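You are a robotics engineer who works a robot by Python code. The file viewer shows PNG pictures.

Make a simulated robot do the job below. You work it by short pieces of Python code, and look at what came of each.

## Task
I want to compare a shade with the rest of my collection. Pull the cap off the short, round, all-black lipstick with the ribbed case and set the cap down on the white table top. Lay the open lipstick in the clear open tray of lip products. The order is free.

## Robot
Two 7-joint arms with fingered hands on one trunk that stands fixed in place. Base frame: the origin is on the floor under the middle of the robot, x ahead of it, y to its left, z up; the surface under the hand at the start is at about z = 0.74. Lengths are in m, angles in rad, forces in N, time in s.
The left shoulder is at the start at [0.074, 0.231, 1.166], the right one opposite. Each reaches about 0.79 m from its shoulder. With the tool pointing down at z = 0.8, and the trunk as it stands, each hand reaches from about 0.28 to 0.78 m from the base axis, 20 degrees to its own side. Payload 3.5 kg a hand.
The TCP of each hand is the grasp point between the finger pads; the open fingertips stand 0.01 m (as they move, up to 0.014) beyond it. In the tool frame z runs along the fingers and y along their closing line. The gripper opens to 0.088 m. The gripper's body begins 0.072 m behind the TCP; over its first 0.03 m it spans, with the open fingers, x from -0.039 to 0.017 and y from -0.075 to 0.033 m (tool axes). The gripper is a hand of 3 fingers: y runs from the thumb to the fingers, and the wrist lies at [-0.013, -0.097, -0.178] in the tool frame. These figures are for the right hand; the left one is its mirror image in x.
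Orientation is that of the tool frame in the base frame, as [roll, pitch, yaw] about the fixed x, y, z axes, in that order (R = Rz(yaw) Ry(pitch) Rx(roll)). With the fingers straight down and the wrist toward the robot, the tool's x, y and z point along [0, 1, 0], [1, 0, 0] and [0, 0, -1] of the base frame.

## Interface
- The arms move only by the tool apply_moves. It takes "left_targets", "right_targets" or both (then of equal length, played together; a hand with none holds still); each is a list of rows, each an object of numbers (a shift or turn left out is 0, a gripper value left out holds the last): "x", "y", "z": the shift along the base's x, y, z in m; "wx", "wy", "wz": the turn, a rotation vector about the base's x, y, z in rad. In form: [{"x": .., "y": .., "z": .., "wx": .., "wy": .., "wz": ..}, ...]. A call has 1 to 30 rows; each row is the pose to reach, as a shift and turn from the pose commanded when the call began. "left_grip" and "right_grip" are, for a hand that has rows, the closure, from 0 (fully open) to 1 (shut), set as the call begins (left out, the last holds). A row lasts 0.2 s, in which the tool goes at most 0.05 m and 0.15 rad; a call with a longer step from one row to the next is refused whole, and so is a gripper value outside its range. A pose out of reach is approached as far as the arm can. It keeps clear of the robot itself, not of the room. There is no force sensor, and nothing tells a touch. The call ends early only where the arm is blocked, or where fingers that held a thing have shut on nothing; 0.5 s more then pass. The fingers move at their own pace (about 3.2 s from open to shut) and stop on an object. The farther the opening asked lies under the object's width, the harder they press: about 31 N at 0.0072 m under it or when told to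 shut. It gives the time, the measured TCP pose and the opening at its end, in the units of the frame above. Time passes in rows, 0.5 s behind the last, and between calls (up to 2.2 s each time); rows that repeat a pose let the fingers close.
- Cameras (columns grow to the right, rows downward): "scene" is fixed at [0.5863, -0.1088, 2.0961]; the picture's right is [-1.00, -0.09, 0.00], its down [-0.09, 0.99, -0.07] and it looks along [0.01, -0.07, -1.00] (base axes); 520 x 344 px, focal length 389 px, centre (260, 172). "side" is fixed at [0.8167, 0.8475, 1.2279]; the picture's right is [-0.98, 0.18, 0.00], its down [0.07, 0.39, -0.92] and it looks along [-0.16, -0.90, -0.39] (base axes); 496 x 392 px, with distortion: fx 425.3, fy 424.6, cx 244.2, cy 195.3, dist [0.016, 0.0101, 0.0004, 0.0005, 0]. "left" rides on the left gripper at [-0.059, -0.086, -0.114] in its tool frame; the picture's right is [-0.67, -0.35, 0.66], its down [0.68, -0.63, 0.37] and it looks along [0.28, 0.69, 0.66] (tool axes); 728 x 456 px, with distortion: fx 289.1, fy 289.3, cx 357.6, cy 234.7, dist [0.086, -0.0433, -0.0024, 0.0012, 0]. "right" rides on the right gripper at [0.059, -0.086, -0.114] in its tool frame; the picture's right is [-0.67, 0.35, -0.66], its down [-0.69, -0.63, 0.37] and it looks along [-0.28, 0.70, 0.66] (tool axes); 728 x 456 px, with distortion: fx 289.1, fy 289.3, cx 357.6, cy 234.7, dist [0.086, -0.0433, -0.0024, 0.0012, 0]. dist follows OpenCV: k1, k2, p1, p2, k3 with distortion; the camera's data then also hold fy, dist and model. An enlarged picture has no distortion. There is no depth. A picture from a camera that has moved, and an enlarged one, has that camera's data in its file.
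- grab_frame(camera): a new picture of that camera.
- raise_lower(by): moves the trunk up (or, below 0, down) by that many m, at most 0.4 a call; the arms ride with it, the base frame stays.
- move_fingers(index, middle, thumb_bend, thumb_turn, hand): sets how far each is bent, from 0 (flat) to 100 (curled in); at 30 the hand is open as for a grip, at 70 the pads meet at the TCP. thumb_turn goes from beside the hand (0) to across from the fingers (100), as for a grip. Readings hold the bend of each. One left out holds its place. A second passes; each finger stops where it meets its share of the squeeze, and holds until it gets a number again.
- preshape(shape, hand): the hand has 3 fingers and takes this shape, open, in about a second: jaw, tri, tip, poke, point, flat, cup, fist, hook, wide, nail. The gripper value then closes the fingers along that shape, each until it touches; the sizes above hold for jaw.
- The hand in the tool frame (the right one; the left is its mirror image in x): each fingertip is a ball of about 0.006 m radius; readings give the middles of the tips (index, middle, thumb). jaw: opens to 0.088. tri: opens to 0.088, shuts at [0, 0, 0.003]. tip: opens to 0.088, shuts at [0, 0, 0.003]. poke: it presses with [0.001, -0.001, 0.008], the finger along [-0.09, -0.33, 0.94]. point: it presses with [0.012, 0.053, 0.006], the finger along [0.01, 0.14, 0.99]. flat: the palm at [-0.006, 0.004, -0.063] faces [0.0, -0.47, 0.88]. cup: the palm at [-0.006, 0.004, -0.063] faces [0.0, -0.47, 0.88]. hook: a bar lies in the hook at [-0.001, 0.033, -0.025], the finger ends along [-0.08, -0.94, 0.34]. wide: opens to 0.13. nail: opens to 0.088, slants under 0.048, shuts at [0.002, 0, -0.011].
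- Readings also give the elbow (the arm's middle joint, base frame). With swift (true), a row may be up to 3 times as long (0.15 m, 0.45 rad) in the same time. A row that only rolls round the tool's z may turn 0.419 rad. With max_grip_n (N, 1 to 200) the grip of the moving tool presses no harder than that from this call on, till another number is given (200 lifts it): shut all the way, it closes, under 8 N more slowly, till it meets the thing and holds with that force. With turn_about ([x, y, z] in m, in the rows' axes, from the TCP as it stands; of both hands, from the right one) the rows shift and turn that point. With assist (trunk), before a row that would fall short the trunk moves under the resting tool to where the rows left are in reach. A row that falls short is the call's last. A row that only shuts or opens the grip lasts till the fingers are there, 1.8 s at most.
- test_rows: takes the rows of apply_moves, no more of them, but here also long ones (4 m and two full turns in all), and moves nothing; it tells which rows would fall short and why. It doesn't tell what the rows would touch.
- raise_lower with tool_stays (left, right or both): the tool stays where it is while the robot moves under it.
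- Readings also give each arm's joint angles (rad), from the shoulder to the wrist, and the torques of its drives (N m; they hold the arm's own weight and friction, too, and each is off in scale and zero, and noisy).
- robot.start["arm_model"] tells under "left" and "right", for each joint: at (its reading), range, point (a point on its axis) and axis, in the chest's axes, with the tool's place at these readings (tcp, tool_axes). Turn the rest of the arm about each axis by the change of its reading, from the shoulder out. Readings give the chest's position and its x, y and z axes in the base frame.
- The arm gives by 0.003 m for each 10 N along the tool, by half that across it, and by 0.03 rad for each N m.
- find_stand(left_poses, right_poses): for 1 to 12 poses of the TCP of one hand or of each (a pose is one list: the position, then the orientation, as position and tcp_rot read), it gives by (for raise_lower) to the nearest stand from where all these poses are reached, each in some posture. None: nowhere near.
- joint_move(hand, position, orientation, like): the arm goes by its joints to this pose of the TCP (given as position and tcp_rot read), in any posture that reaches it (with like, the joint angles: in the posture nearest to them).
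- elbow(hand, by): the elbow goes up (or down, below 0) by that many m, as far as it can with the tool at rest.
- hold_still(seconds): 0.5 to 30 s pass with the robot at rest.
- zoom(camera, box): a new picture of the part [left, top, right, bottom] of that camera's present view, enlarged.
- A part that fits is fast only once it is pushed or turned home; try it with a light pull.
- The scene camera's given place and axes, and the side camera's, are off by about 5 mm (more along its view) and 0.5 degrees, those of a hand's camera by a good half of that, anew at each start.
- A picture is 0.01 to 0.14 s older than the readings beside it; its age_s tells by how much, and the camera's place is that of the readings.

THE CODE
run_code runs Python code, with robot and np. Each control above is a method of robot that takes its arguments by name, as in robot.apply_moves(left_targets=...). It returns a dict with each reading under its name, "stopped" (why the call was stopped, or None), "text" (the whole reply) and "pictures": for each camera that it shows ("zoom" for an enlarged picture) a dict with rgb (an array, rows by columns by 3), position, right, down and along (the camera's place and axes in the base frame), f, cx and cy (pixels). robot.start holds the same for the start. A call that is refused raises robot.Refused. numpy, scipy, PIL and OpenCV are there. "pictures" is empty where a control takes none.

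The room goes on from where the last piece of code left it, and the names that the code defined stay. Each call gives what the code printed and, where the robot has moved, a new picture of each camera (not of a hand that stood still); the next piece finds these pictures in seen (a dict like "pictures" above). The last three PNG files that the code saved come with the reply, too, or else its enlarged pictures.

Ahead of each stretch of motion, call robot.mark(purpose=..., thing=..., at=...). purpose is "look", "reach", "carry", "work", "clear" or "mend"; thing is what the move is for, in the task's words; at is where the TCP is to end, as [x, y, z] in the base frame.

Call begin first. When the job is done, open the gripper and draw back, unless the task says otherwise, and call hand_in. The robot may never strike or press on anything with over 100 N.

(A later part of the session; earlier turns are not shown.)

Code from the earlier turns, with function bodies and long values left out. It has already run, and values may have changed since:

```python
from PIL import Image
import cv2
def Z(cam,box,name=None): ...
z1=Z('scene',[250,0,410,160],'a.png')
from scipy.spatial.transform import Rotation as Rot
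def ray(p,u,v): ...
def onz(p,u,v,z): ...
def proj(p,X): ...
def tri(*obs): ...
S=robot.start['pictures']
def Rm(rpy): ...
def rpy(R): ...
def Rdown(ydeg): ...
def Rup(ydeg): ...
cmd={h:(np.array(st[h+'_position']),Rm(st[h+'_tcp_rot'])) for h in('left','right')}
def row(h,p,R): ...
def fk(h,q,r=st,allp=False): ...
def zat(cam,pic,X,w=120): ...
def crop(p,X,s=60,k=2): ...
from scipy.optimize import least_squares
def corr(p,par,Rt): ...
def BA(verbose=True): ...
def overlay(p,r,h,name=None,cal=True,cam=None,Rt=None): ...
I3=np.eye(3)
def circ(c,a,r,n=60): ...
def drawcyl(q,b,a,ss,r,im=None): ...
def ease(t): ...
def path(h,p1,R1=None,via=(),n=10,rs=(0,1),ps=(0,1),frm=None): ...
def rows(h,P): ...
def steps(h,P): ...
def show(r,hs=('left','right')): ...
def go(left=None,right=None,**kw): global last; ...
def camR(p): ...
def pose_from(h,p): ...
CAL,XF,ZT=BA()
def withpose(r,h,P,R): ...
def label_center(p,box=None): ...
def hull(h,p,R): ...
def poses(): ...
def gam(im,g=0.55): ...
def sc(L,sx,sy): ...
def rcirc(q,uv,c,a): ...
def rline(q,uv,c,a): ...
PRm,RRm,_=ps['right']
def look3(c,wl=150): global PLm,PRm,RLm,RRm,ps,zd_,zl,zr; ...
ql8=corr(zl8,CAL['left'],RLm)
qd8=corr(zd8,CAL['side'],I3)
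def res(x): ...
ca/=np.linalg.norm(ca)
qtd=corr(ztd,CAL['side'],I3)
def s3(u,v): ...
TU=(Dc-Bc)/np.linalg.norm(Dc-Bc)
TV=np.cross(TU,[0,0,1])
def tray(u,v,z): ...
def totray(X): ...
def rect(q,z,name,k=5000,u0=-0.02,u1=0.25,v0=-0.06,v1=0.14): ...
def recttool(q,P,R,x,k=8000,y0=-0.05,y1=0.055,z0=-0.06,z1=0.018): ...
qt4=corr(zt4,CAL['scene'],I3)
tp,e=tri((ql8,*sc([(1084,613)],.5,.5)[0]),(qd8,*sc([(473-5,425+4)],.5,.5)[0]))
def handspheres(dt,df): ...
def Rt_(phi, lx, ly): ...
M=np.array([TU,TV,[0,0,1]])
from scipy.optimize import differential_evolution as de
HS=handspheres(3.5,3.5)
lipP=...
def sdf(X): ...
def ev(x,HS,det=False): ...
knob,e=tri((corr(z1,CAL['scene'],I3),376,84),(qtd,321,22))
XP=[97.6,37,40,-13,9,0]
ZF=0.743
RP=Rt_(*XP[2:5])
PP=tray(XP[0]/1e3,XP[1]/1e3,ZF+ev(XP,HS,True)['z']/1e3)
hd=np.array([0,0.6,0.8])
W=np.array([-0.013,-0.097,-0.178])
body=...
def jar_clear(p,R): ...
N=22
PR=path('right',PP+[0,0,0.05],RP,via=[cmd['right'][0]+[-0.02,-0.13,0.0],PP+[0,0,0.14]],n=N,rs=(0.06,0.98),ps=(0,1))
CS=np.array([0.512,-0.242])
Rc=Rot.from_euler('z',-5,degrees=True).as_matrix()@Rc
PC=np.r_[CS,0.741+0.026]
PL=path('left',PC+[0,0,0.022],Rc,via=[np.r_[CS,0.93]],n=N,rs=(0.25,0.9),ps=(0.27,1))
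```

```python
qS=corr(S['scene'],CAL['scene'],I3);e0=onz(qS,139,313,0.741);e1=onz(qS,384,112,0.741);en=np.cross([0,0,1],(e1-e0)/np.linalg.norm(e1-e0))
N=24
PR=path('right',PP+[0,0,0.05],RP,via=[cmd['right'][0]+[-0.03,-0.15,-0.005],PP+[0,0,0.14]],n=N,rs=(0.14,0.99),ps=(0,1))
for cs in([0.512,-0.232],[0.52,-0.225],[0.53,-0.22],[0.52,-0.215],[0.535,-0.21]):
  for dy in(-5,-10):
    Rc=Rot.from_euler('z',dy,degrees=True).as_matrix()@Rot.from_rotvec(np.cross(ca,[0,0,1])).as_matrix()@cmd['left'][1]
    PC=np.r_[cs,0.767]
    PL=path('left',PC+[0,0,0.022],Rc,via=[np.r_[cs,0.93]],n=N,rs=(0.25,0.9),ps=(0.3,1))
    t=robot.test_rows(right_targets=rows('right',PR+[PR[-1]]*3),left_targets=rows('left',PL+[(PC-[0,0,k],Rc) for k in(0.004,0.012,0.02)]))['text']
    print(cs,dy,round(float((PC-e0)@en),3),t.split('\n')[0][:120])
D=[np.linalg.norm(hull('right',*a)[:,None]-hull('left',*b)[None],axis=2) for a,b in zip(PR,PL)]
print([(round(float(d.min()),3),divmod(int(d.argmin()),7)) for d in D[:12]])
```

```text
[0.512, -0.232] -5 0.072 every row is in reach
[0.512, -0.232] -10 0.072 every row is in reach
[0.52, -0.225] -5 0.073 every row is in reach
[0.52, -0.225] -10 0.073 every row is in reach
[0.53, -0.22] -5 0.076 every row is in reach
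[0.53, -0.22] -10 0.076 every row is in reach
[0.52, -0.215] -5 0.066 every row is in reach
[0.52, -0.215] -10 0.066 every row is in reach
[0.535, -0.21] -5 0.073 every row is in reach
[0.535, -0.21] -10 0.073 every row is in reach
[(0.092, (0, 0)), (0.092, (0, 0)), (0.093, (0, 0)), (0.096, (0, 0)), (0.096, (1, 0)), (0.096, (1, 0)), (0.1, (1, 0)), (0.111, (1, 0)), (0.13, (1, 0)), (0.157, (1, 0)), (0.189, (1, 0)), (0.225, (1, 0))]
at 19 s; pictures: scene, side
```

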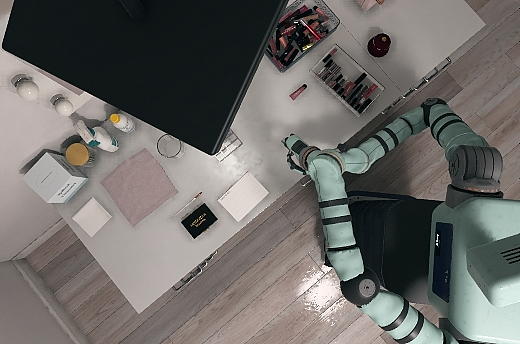

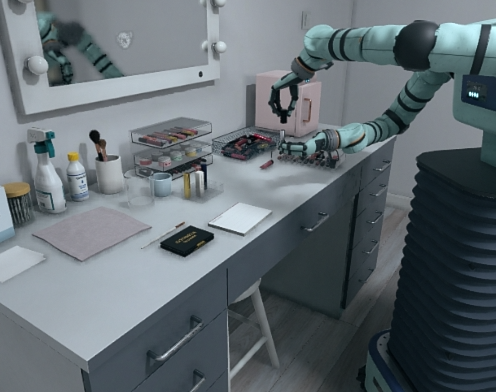

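```python
cs=[0.529,-0.221]
Rc=Rot.from_euler('z',-7,degrees=True).as_matrix()@Rot.from_rotvec(np.cross(ca,[0,0,1])).as_matrix()@cmd['left'][1]
PC=np.r_[cs,0.767]
PL=path('left',PC+[0,0,0.014],Rc,via=[np.r_[cs,0.93]],n=N,rs=(0.25,0.9),ps=(0.3,1))
oR=np.array([0.001,-0.002,-0.003])
PR=path('right',PP+oR+[0,0,0.042],RP,via=[cmd['right'][0]+[-0.03,-0.15,-0.005],PP+[0,0,0.14]],n=N,rs=(0.14,0.99),ps=(0,1))
print(steps('right',PR),steps('left',PL))
t=robot.test_rows(right_targets=rows('right',PR),left_targets=rows('left',PL))['text'];print(t)
assert t.startswith('every row')
robot.mark(purpose='carry',thing='cap to the white table top (left hand), open lipstick to the clear tray (right hand)',at=[float(x) for x in PC])
r9=go(left=PL,right=PR)
ps=poses();PLm,RLm,_=ps['left'];PRm,RRm,_=ps['right'];print(PLm,PRm,totray(PRm))
def big(p,name,k=2,g=0.6,im=None):
    im=gam(p['rgb'],g) if im is None else im
    Image.fromarray(im).resize((im.shape[1]*k,im.shape[0]*k),Image.BICUBIC).save(name)
zl9=zat('left',ps['left'][2],PLm+RLm@[0.0018,0.0003,0.01],150);big(zl9,'a.png')
zd9=zat('side',S['side'],PLm-[0,0,0.012],60);big(zd9,'b.png')
zr9=Z('right',[130,170,490,400]);big(zr9,'c.png')
```

```text
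(np.float64(0.0312650087938244), 0.13882042243848244) (np.float64(0.020529777613348708), 0.012734619028842568)
every row is in reach
left fingertips at the last pose, as now bent (base frame): [[0.529, -0.231, 0.78], [0.541, -0.22, 0.781], [0.518, -0.21, 0.781]]
right fingertips at the last pose, as now bent (base frame): [[0.324, -0.586, 0.802], [0.328, -0.599, 0.8], [0.301, -0.594, 0.796]]
t 24.1 stopped None chest [0.0176, -0.0029, 1.142]
left [ 0.5282 -0.2199  0.7836] err [-0.0008  0.0011  0.0026] [ 0.0016 -0.0009 -0.0027] w 0.0105 [67.0, 66.0, 62.0, 100.0]
  tips [[-0.005, 0.0101, 0.0033], [0.0087, 0.0095, 0.0033], [0.0021, -0.0128, 0.0018]] 
  q [1.562, -0.134, -1.62, 0.71, -2.204, 0.749, -2.683] 
  tau [13.4, 2.7, 4.03, -0.57, -0.08, -0.2, 0.07] elbow [0.3293, 0.0925, 1.065]
right [ 0.3155 -0.5932  0.8008] err [-0.0016 -0.0001  0.0017] [ 0.0005 -0.0026  0.0006] w 0.0108 [66.0, 66.0, 62.0, 100.0]
  tips [[0.0051, 0.0095, 0.0033], [-0.0093, 0.0103, 0.0027], [0.001, -0.0152, 0.002]] 
  q [-0.627, 1.611, -0.11, 1.431, 0.059, 0.691, 1.103] 
  tau [0.06, 10.45, 4.11, -2.28, 0.24, 0.27, -0.04] elbow [0.0199, -0.5407, 1.1508]
[ 0.5283 -0.219   0.7805] [ 0.3166 -0.5941  0.8019] [0.0954 0.035  0.8019]
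at 24 s; pictures: scene, right, left, side, a.png, b.png, c.png
```

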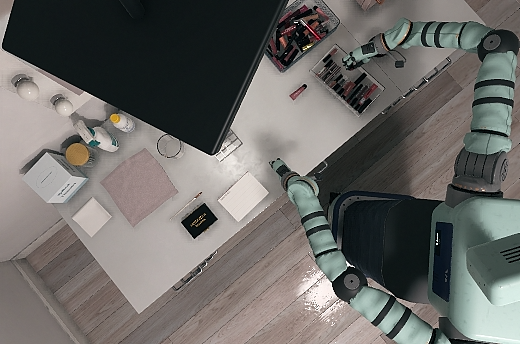

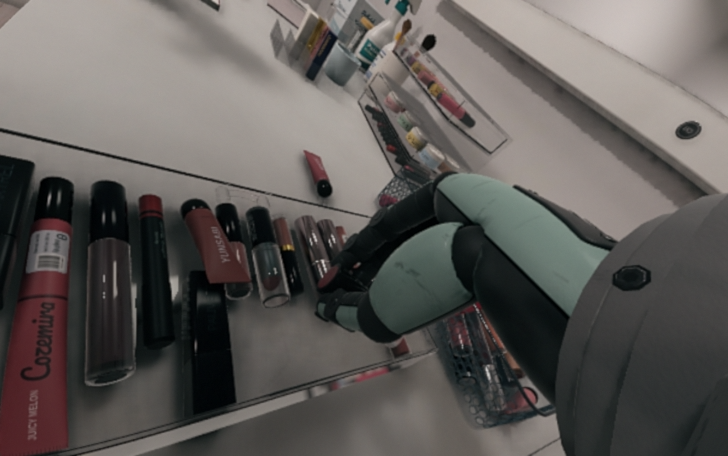

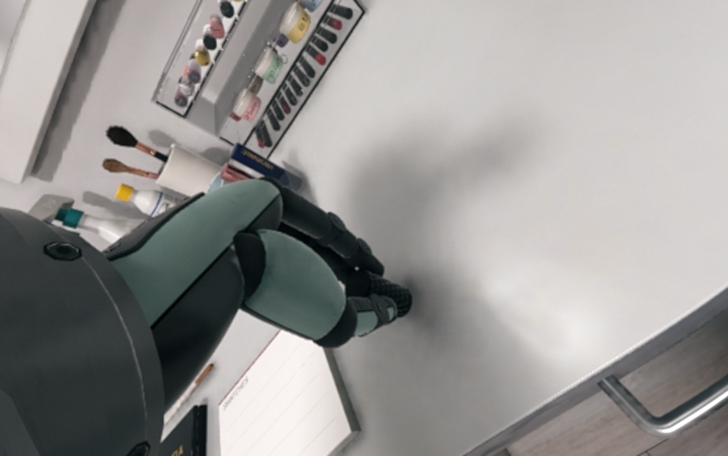

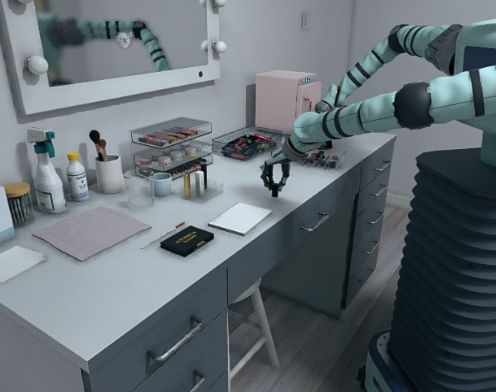

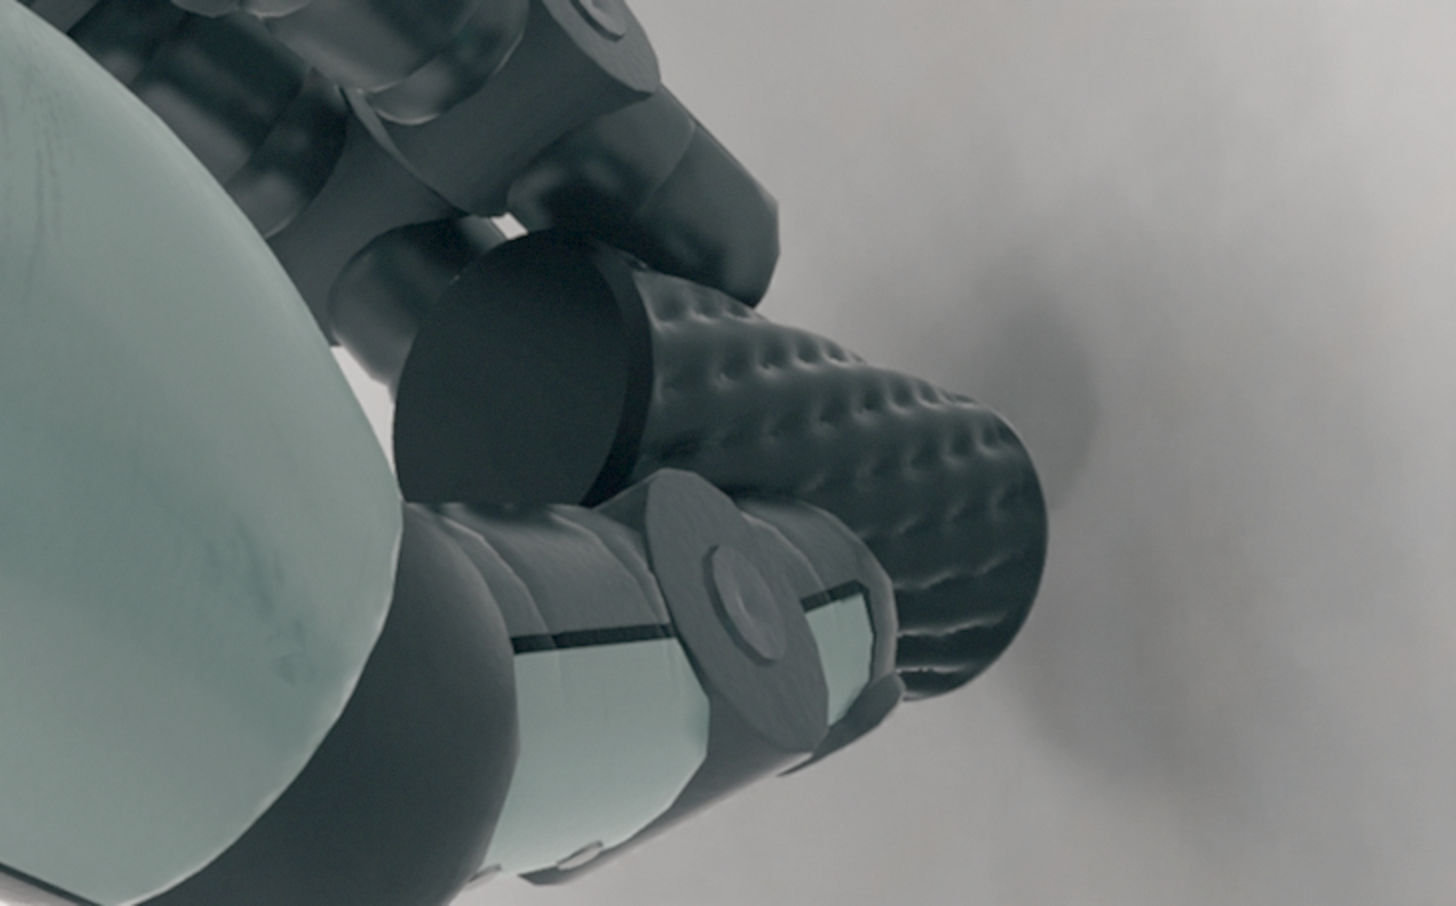

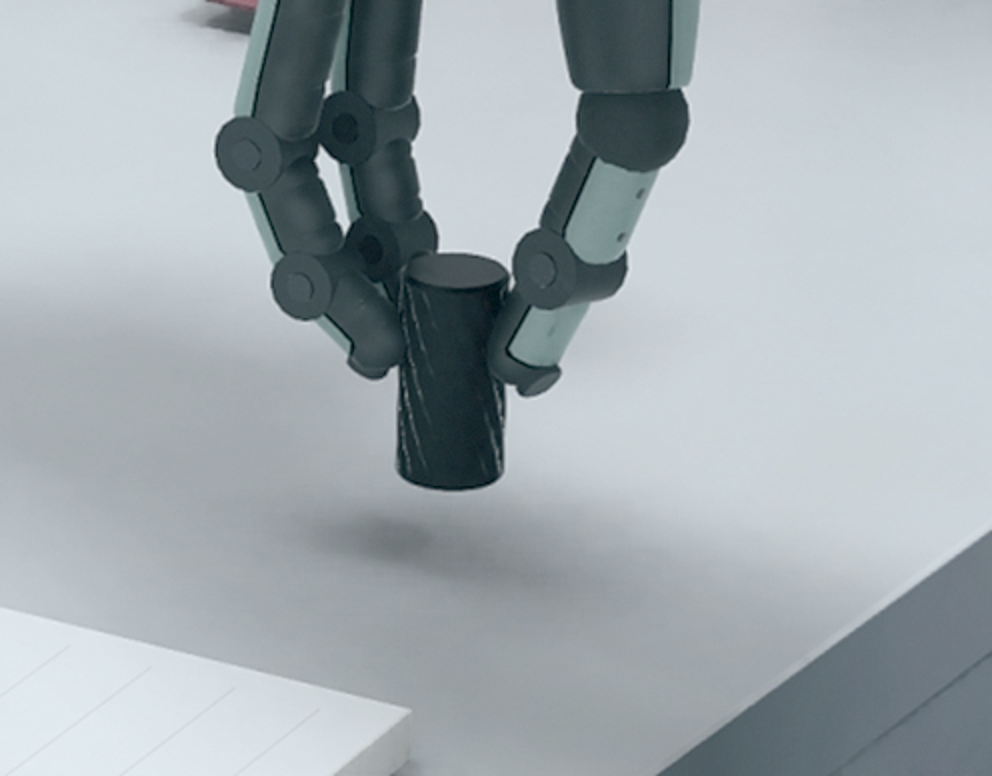

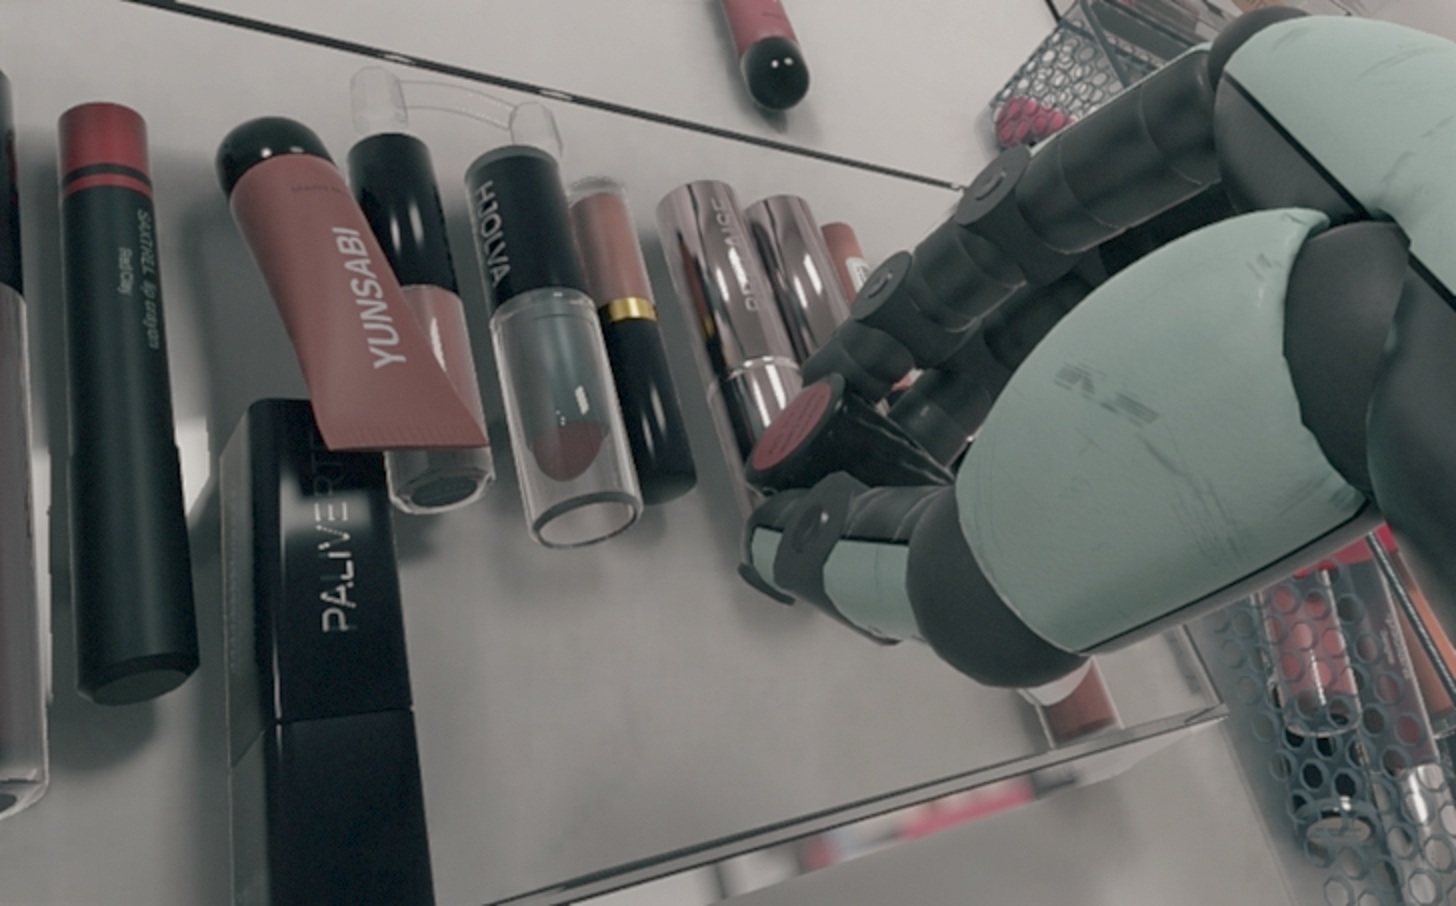

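```python
ql9=corr(zl9,CAL['left'],RLm);qd9=corr(zd9,CAL['side'],I3);qr9=corr(zr9,CAL['right'],RRm)
topc=sc([(396,420),(415,335),(470,265),(600,270),(625,350),(618,430),(585,498)],.5,.5)
botc=sc([(1000,415),(1033,462),(1048,525),(1036,595),(995,660),(925,699)],.5,.5)
sil=sc([(770,320),(880,368)],.5,.5)
sils=sc([(401,300),(396,465),(509,285),(504,465)],.5,.5)
def res(x):
    c=x[:3];a=np.array([x[3],x[4],1]);a/=np.linalg.norm(a);r,rt,s1=0.0093,0.0084,x[5];os_=np.array([x[6],0,x[7]])
    e=[(rcirc(ql9,p,c,a)-rt)/1e-4 for p in topc]+[(rcirc(ql9,p,c-a*s1,a)-r+0.0001)/1e-4 for p in botc]
    e+=[(rline(ql9,p,c,a)-r)/2e-4 for p in sil]+[(rline(qd9,p,c+os_,a)-r)/1.5e-4 for p in sils]
    e+=list((proj(qd9,c+os_)-sc([(456,270)],.5,.5)[0])*1.19/qd9['f']/3e-4)+list((proj(qd9,c-a*s1+os_)-sc([(450,471)],.5,.5)[0])*1.19/qd9['f']/3e-4)
    e+=[(s1-0.0365)/5e-4,(x[6]+0.001)/1.5e-3,(x[7]-0.001)/1.5e-3]+list(((RLm.T@(c-0.013*a-PLm))[:2]-[0.0018,-0.001])/7e-4)
    return e
s=least_squares(res,np.r_[PLm+[0,0,0.01],0,0,0.0365,np.zeros(2)],x_scale=1e-3)
ct=s.x[:3];ca=np.array([s.x[3],s.x[4],1]);ca/=np.linalg.norm(ca)
print(s.x,np.sqrt(np.mean(s.fun**2)));cb=ct-ca*s.x[5]
print('cap bottom',cb,'tool',RLm.T@(cb-PLm),RLm.T@ca)
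print('n1 side pred',proj(qd9,XF['n1'])*2,'seen (412,710)')
pl=corr(ps['left'][2],CAL['left'],RLm);print('n1 left pred',proj(pl,XF['n1']),proj(pl,XF['n1b']))
# tray in right camera
for nm,(u,v),z in[('koji end',(586,520),0.752),('wall in',(520,893),0.774),('wall in',(900,787),0.774),('wall in',(1150,718),0.774),('wall out',(560,900),0.774),('wall out',(900,805),0.774),('corner',(1227,712),0.774),('gold',(628,312),0.754),('blk end',(667,485),0.749),('palive seam',(413,708),0.759),('palive seam',(270,725),0.759)]:
    print(nm,totray(onz(qr9,u/2,v/2,z)))
def inv_rect(x,y):return proj(qt4,tray(x/8000,y/8000-0.02,0.752))
for a,b_ in(((489,446),(1009,599)),((330,449),(1192,565)),((413,708),(1115,344))):
    X,e=tri((qr9,a[0]/2,a[1]/2),(qt4,*inv_rect(*b_)));print(totray(X),e)
def drawlip(q,P,R,im,col=(0,255,0)):
    for x,r in((10,9.3),(-12,9.3),(-44,6.4)):
        Q=np.array([proj(q,P+R@p/1e3) for p in circ(np.array([x,-2.3+x*0.02,3.5]),np.array([1.,0,0]),r)])
        cv2.polylines(im,[np.round(Q*16).astype(np.int32)],False,col,1,cv2.LINE_AA,4)
    return im
zr10=Z('right',[280,230,450,390]);big(zr10,'a.png',im=drawlip(corr(zr10,CAL['right'],RRm),PRm,RRm,gam(zr10['rgb'])))
zs10=zat('scene',S['scene'],PRm,62);big(zs10,'b.png',im=drawlip(corr(zs10,CAL['scene'],I3),PRm,RRm,gam(zs10['rgb'])))
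zl10=zat('left',ps['left'][2],XF['n1'],100);im=gam(zl10['rgb'])
for n in('n1','n1b'):cv2.circle(im,tuple(int(a) for a in proj(corr(zl10,CAL['left'],RLm),XF[n])),3,(255,0,0),1)
big(zl10,'c.png',1,im=im)
```

```text
[ 0.5296 -0.2175  0.7908 -0.0047 -0.0235  0.0363 -0.0002  0.0025] 1.0350115375001772
cap bottom [ 0.5298 -0.2167  0.7546] tool [ 0.0014 -0.0007  0.0261] [ 0.0302  0.0181 -0.9994]
n1 side pred [412.6096 708.4239] seen (412,710)
n1 left pred [347.5457 434.8503] [357.7289 433.6695]
koji end [0.1055 0.0528 0.752 ]
wall in [ 0.1365 -0.0008  0.774 ]
wall in [ 0.0815 -0.0005  0.774 ]
wall in [ 0.0218 -0.0003  0.774 ]
wall out [ 0.1323 -0.0025  0.774 ]
wall out [ 0.0825 -0.0027  0.774 ]
corner [-0.001  -0.0027  0.774 ]
gold [0.0887 0.0932 0.754 ]
blk end [0.087  0.0603 0.749 ]
palive seam [0.1385 0.0252 0.759 ]
palive seam [0.1543 0.0256 0.759 ]
[0.1259 0.0591 0.7639] [0.0007655992939534089, 0.0007655992939534902]
[0.1486 0.0564 0.7674] [0.0008122672070085561, 0.000812267207008497]
[0.139  0.0255 0.7588] [0.0006297070047154048, 0.000629707004715554]
at 24 s; pictures: a.png, b.png, c.png
```

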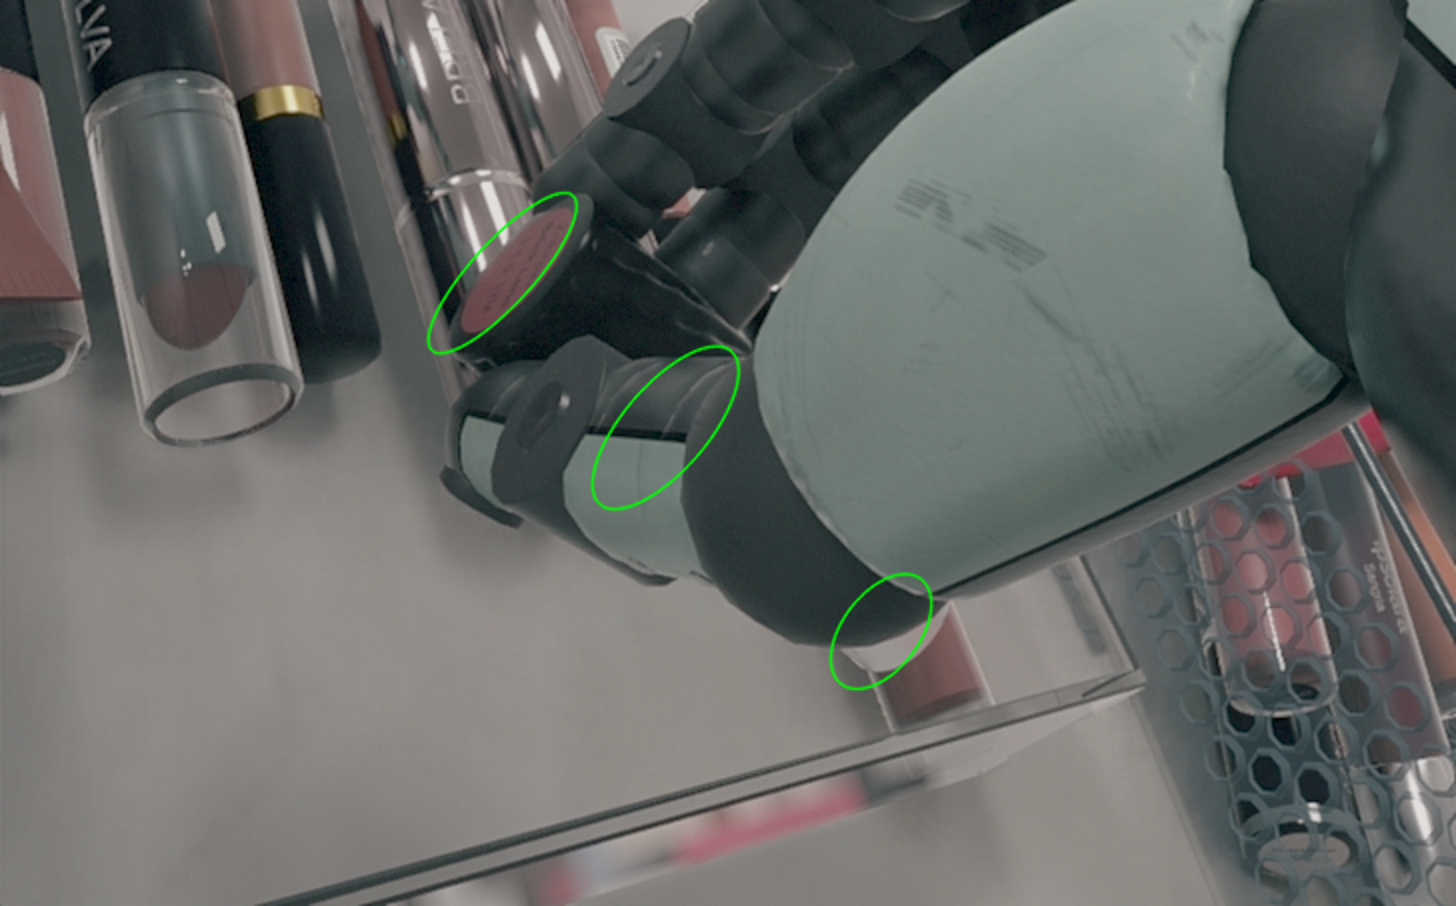

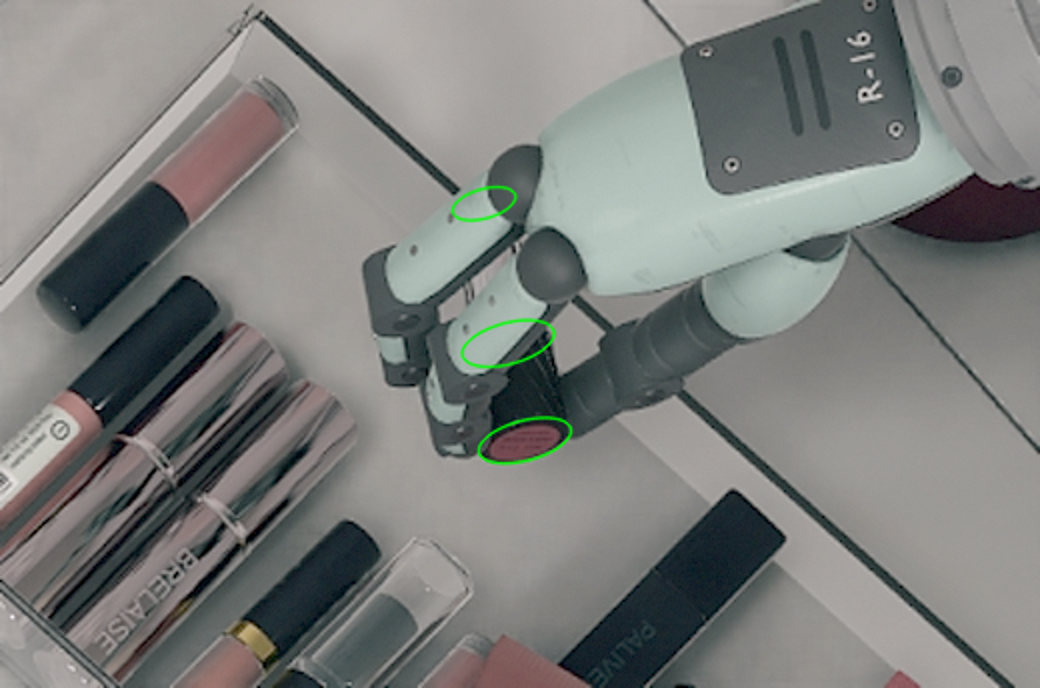

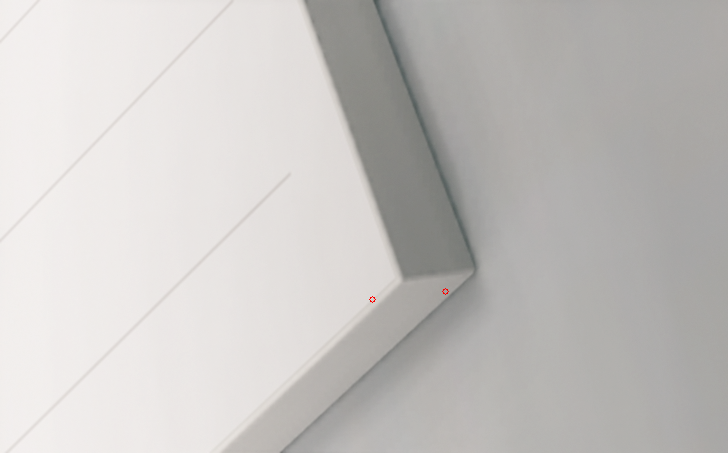

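```python
dR=Rot.from_rotvec(0.7*np.cross(ca,[0,0,1])).as_matrix()
robot.mark(purpose='carry',thing='cap onto the white table top',at=[float(x) for x in PC])
r10=go(left=path('left',cmd['left'][0]-[0,0,0.0165],dR@cmd['left'][1],n=6,rs=(0,0.7)))
BOX=None
zd10=zat('side',S['side'],PLm-[0,0,0.012],60);big(zd10,'a.png')
def shift(a,b,box):
    x0,y0,x1,y1=box;g=lambda p:cv2.resize(cv2.cvtColor(gam(p['rgb']),cv2.COLOR_RGB2GRAY),None,fx=2,fy=2,interpolation=cv2.INTER_CUBIC)
    m=cv2.matchTemplate(g(b),g(a)[y0:y1,x0:x1],cv2.TM_CCOEFF_NORMED);_,v,_,l=cv2.minMaxLoc(m);return l[0]-x0,l[1]-y0,round(v,3)
k=(proj(qd9,cb-[0,0,0.01])-proj(qd9,cb))*2/10;print('px/mm',k)
print('cap',shift(zd9,zd10,(400,245,512,310)),'thumb ball',shift(zd9,zd10,(560,20,710,170)))
pl=robot.grab_frame(camera='left')['pictures']['left'];Pq,Rq=pose_from('left',pl);print(Pq)
zl11=zat('left',pl,Pq+Rq@[0.0018,0.0003,0.01],150);big(zl11,'b.png',1)
```

```text
t 25.5 stopped None chest [0.0175, -0.0029, 1.142]
left [ 0.5281 -0.2201  0.7673] err [-0.0009  0.0009  0.0028] [-0.0038 -0.0006 -0.0022] w 0.011 [67.0, 66.0, 63.0, 100.0]
  tips [[-0.0048, 0.0088, 0.0033], [0.0085, 0.0103, 0.0035], [0.0005, -0.0133, 0.0019]] 
  q [1.518, -0.162, -1.616, 0.648, -2.196, 0.693, -2.695] 
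  tau [12.83, 2.15, 3.37, -0.32, -0.03, -0.14, 0.05] elbow [0.3212, 0.0867, 1.0536]
px/mm [-0.1856  5.3236]
cap (-3, 86, 0.97) thumb ball (-5, 93, 0.994)
[ 0.5286 -0.2205  0.7647]
at 26 s; pictures: scene, left, side, a.png, b.png
```

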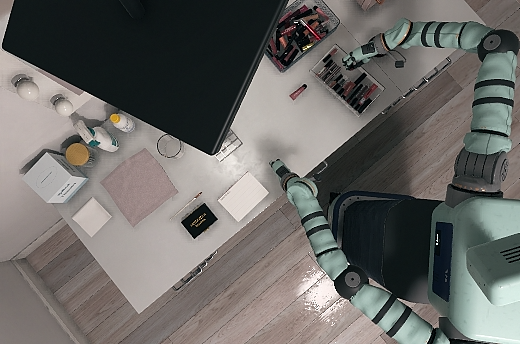

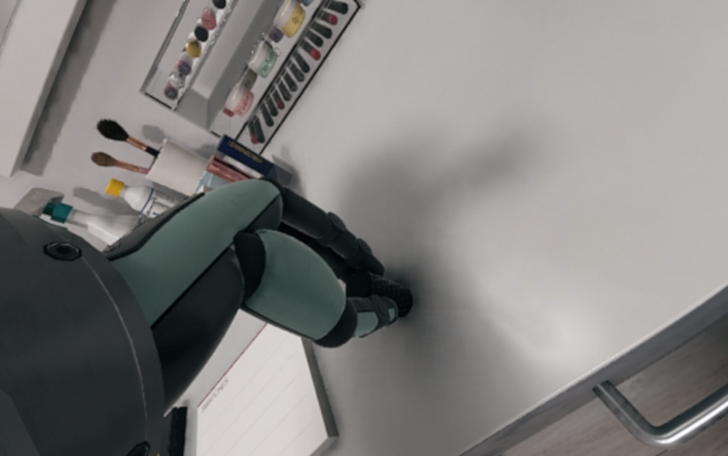

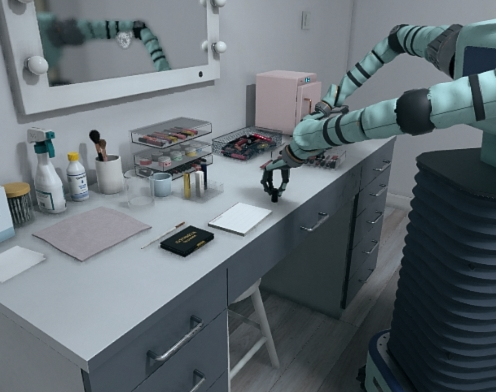

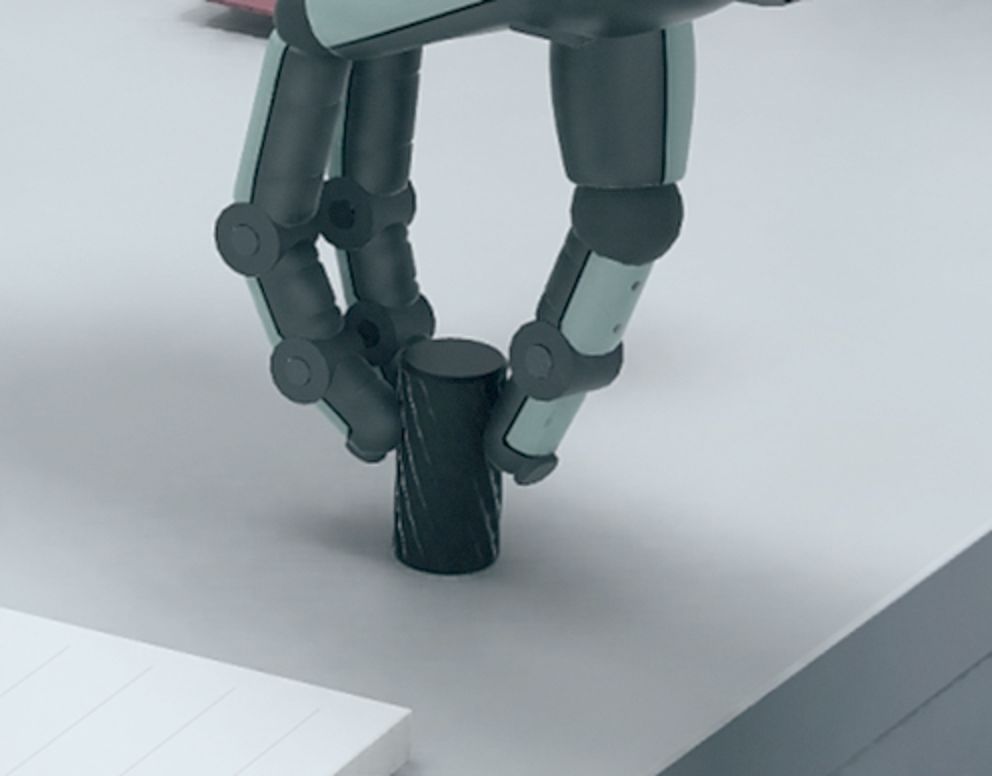

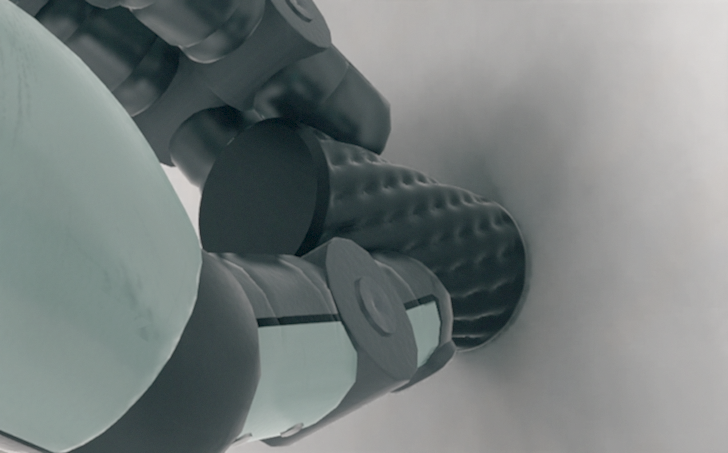

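```python
zl12=zat('left',pl,XF['n1'],60);big(zl12,'a.png',1);ql12=corr(zl12,CAL['left'],Rq)
cbq=Pq+Rq@[0.0014,-0.0007,0.0260]
qd10=corr(zd10,CAL['side'],I3);o_=np.array(sc([(447,556)],.5,.5)[0])-proj(qd10,cbq);qd10['cx']+=o_[0];qd10['cy']+=o_[1]
qd9b=dict(qd9);o_=np.array(sc([(450,471)],.5,.5)[0])-proj(qd9,cb);qd9b['cx']+=o_[0];qd9b['cy']+=o_[1]
X,e=tri((corr(zl10,CAL['left'],RLm),403,279),(qd9b,*sc([(412,709)],.5,.5)[0]));print('n1',X,e,'gap before descent',cb[2]-(X[2]-0.0086))
```

```text
n1 [ 0.555  -0.1407  0.7468] [8.92382810520673e-05, 8.923828105211003e-05] gap before descent 0.01636772855266011
at 26 s; pictures: a.png
```

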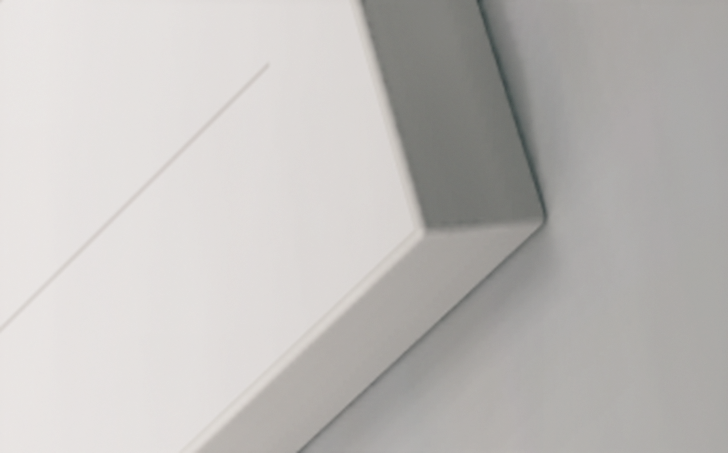

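```python
LEND=np.array([0.47,-0.10,0.95])
robot.mark(purpose='clear',thing='cap on the white table top',at=[float(x) for x in LEND])
r11=go(left=[cmd['left']],left_grip=0.5)
zd11=zat('side',S['side'],PLm-[0,0,0.012],60);big(zd11,'a.png',1)
```

```text
t 27.1 stopped None chest [0.0175, -0.0029, 1.142]
left [ 0.5282 -0.2199  0.7672] err [-0.0008  0.0011  0.0027] [-0.0031 -0.0013  0.0008] w 0.0426 [50.0, 50.0, 51.0, 100.0]
  tips [[-0.0052, 0.0281, 0.0035], [0.0091, 0.0275, 0.0038], [0.0007, -0.029, 0.0027]] 
  q [1.518, -0.162, -1.618, 0.648, -2.197, 0.693, -2.695] 
  tau [12.92, 1.82, 3.61, -0.59, -0.05, -0.19, 0.06] elbow [0.3212, 0.0867, 1.0536]
at 27 s; pictures: scene, left, side, a.png
```

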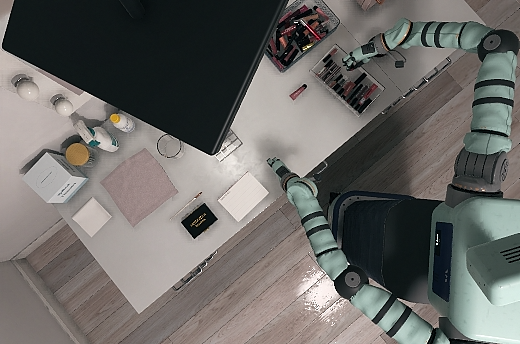

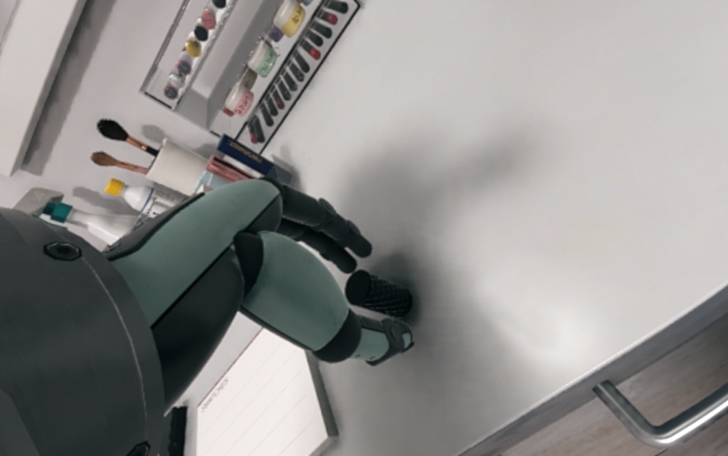

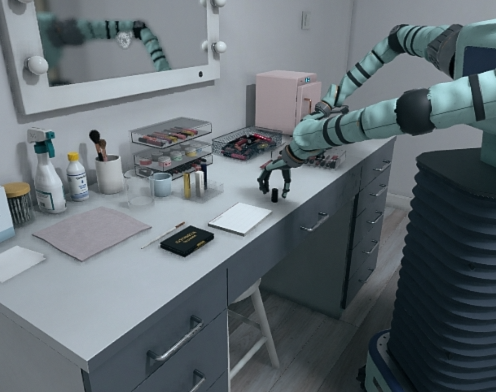

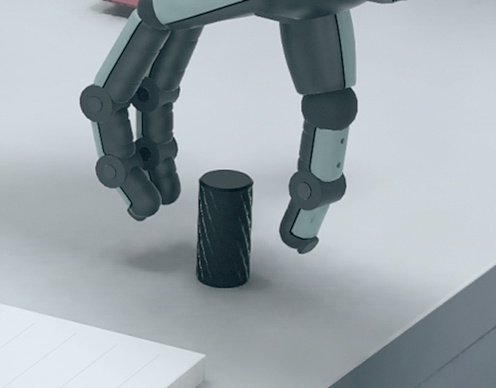

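```python
LEND=np.array([0.47,-0.10,1.01]);p0=cmd['left'][0]
PL=path('left',LEND,Rdown(-30),via=[p0+[0,0,0.08],p0+[0,0,0.17]],n=12,rs=(0.3,1))
t=robot.test_rows(left_targets=rows('left',PL))['text'];print(t,steps('left',PL));assert t.startswith('every row')
robot.mark(purpose='clear',thing='cap on the white table top',at=[float(x) for x in LEND])
r12=go(left=PL,left_grip=0.0);show(r12,['right'])
pr=robot.grab_frame(camera='right')['pictures']['right'];Pq,Rq=pose_from('right',pr);print(totray(Pq))
zr11=Z('right',[130,170,490,400]);print('koji shift',shift(zr9,zr11,(480,380,700,560)),'lip shift',shift(zr9,zr11,(745,375,860,490)));big(zr11,'a.png',1)
zd12=zat('side',S['side'],tray(0.1,0.035,0.775),56);big(zd12,'b.png')
```

```text
every row is in reach
left fingertips at the last pose, as now bent (base frame): [[0.491, -0.117, 1.009], [0.497, -0.104, 1.009], [0.444, -0.084, 1.009]] (np.float64(0.03770705135679403), 0.04878553095566636)
t 30.0 stopped None chest [0.0184, -0.0023, 1.1412]
left [ 0.4692 -0.0966  1.0115] err [-0.0008  0.0034  0.0015] [-0.0013 -0.0022  0.0008] w 0.0855 [31.0, 30.0, 30.0, 97.0]
  tips [[-0.005, 0.05, 0.0019], [0.009, 0.0497, 0.0048], [0.0005, -0.0496, 0.0016]] 
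  q [1.998, 0.565, -1.531, 1.789, -2.272, 1.257, -2.187] 
  tau [12.81, 4.12, 6.04, -2.1, -0.14, -0.1, -0.01] elbow [0.3621, 0.2452, 1.2519]
t 30.0 stopped None chest [0.0184, -0.0023, 1.1412]
right [ 0.3155 -0.5933  0.8007] err [-0.0016 -0.0002  0.0016] [ 0.0005 -0.0026  0.0006] w 0.0103 [67.0, 67.0, 62.0, 100.0]
  tips [[0.0076, 0.0087, 0.003], [-0.009, 0.0105, 0.0022], [0.0006, -0.0146, 0.003]] 
  q [-0.628, 1.611, -0.108, 1.429, 0.059, 0.693, 1.103] 
  tau [0.07, 10.48, 4.07, -2.32, 0.29, 0.3, -0.01] elbow [0.0226, -0.5429, 1.1534]
[0.0953 0.035  0.8018]
koji shift (0, 0, 0.998) lip shift (-1, -2, 0.957)
at 30 s; pictures: scene, left, side, a.png, b.png
```

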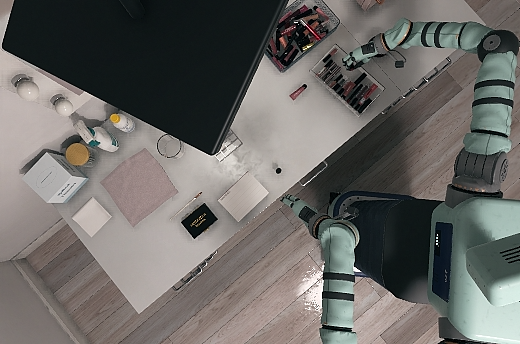

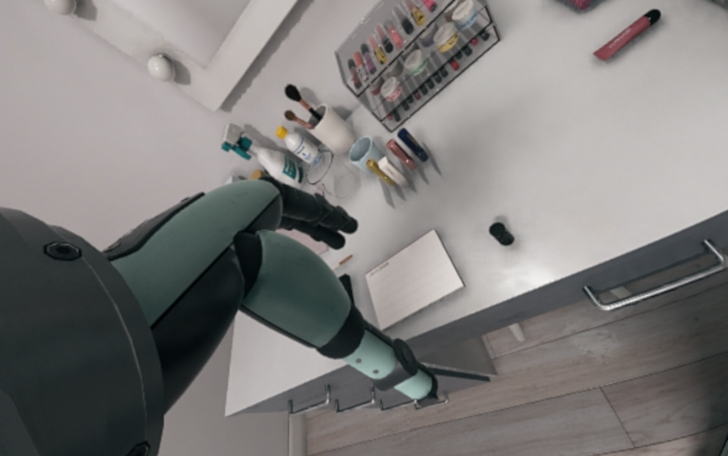

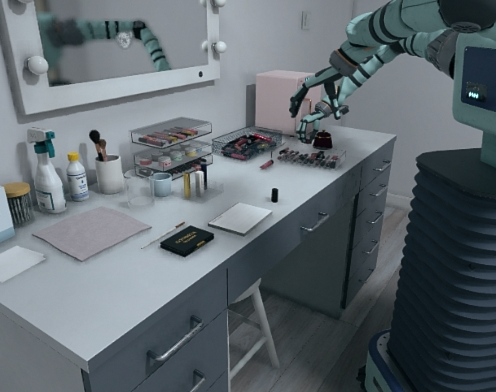

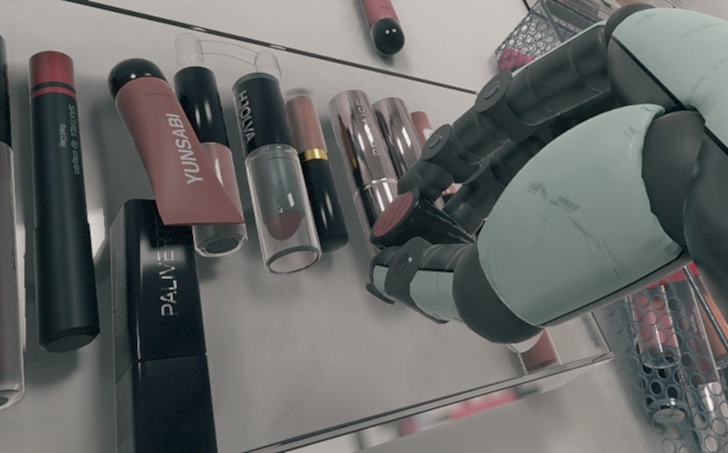

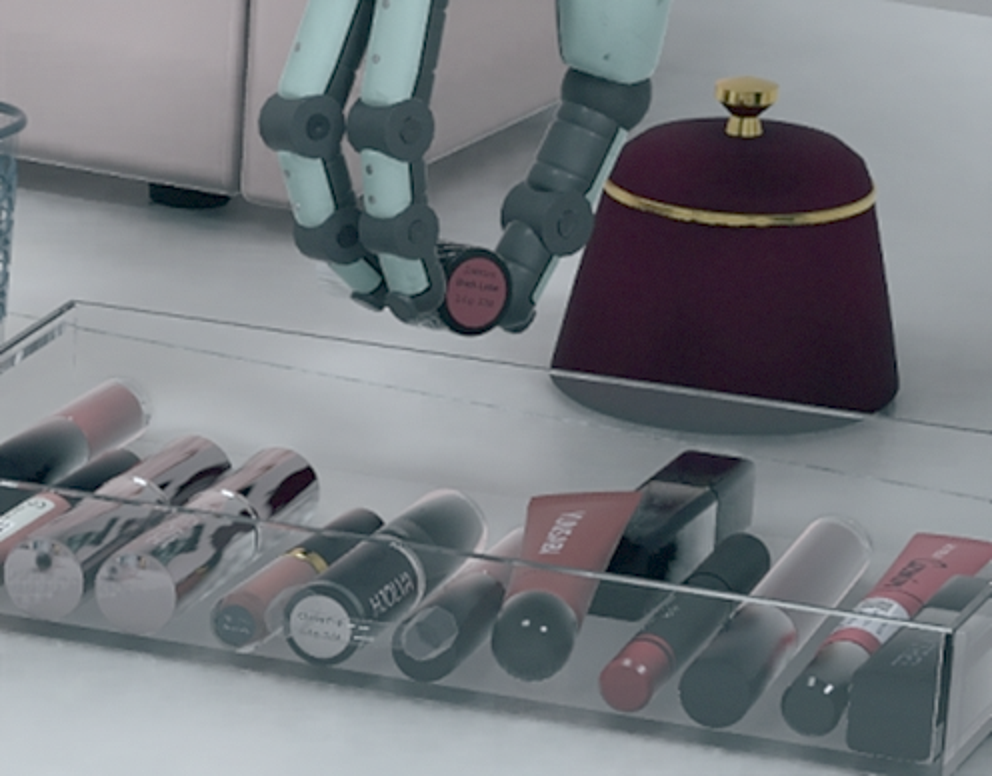

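```python
T=tray(0.0963,0.0362,0.7590);d=T-Pq;p0=cmd['right'][0]
PR=path('right',p0+d,via=[p0+d*0.4+TV*0.005],n=9)
H0=handspheres(0,0)
for p,R in PR:
    o=totray(Pq+p-p0)*1e3+[1.5,0.6,-742.8];Rr=M@Rq
    print(o.round(1),(sdf(H0[:,:3]@Rr.T+o)-H0[:,3]).min().round(1),sdf(lipP[:,:3]@Rr.T+o).min().round(1))
t=robot.test_rows(right_targets=rows('right',PR))['text'];print(t);assert t.startswith('every row')
robot.mark(purpose='carry',thing='open lipstick into the clear open tray of lip products',at=[float(x) for x in T])
r13=go(right=PR)
pr=robot.grab_frame(camera='right')['pictures']['right'];Pq2,Rq2=pose_from('right',pr);print(totray(Pq2))
zr13=Z('right',[200,170,500,400]);big(zr13,'a.png')
zd13=zat('side',S['side'],tray(0.1,0.035,0.775),56);big(zd13,'b.png')
zs13=zat('scene',S['scene'],tray(0.09,0.035,0.752),62);big(zs13,'c.png')
```

```text
[96.8 35.9 57.9] 23.1 10.9
[96.9 36.8 54.9] 22.0 8.8
[97.  37.7 49.9] 20.7 5.4
[97.2 38.5 43.4] 18.1 3.4
[97.3 38.7 36. ] 12.8 3.3
[97.5 38.3 28.5] 7.9 2.9
[97.7 37.7 22.1] 2.9 2.3
[97.8 37.  17.7] 0.4 1.7
[97.8 36.8 16.2] -0.2 1.4
every row is in reach
right fingertips at the last pose, as now bent (base frame): [[0.323, -0.582, 0.759], [0.327, -0.598, 0.757], [0.301, -0.592, 0.753]]
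t 32.2 stopped None chest [0.0183, -0.0022, 1.1412]
right [ 0.3159 -0.5916  0.7582] err [-0.0011 -0.      0.0019] [ 0.0009 -0.0046  0.0003] w 0.0103 [67.0, 67.0, 62.0, 100.0]
  tips [[0.0076, 0.0087, 0.003], [-0.009, 0.0105, 0.0022], [0.0006, -0.0146, 0.003]] 
  q [-0.414, 1.499, -0.29, 1.349, -0.042, 0.684, 1.112] 
  tau [0.06, 11.74, 4.01, -2.02, 0.24, 0.33, -0.03] elbow [0.0172, -0.5411, 1.1104]
[0.0982 0.0381 0.76  ]
at 32 s; pictures: scene, right, side, a.png, b.png, c.png
```

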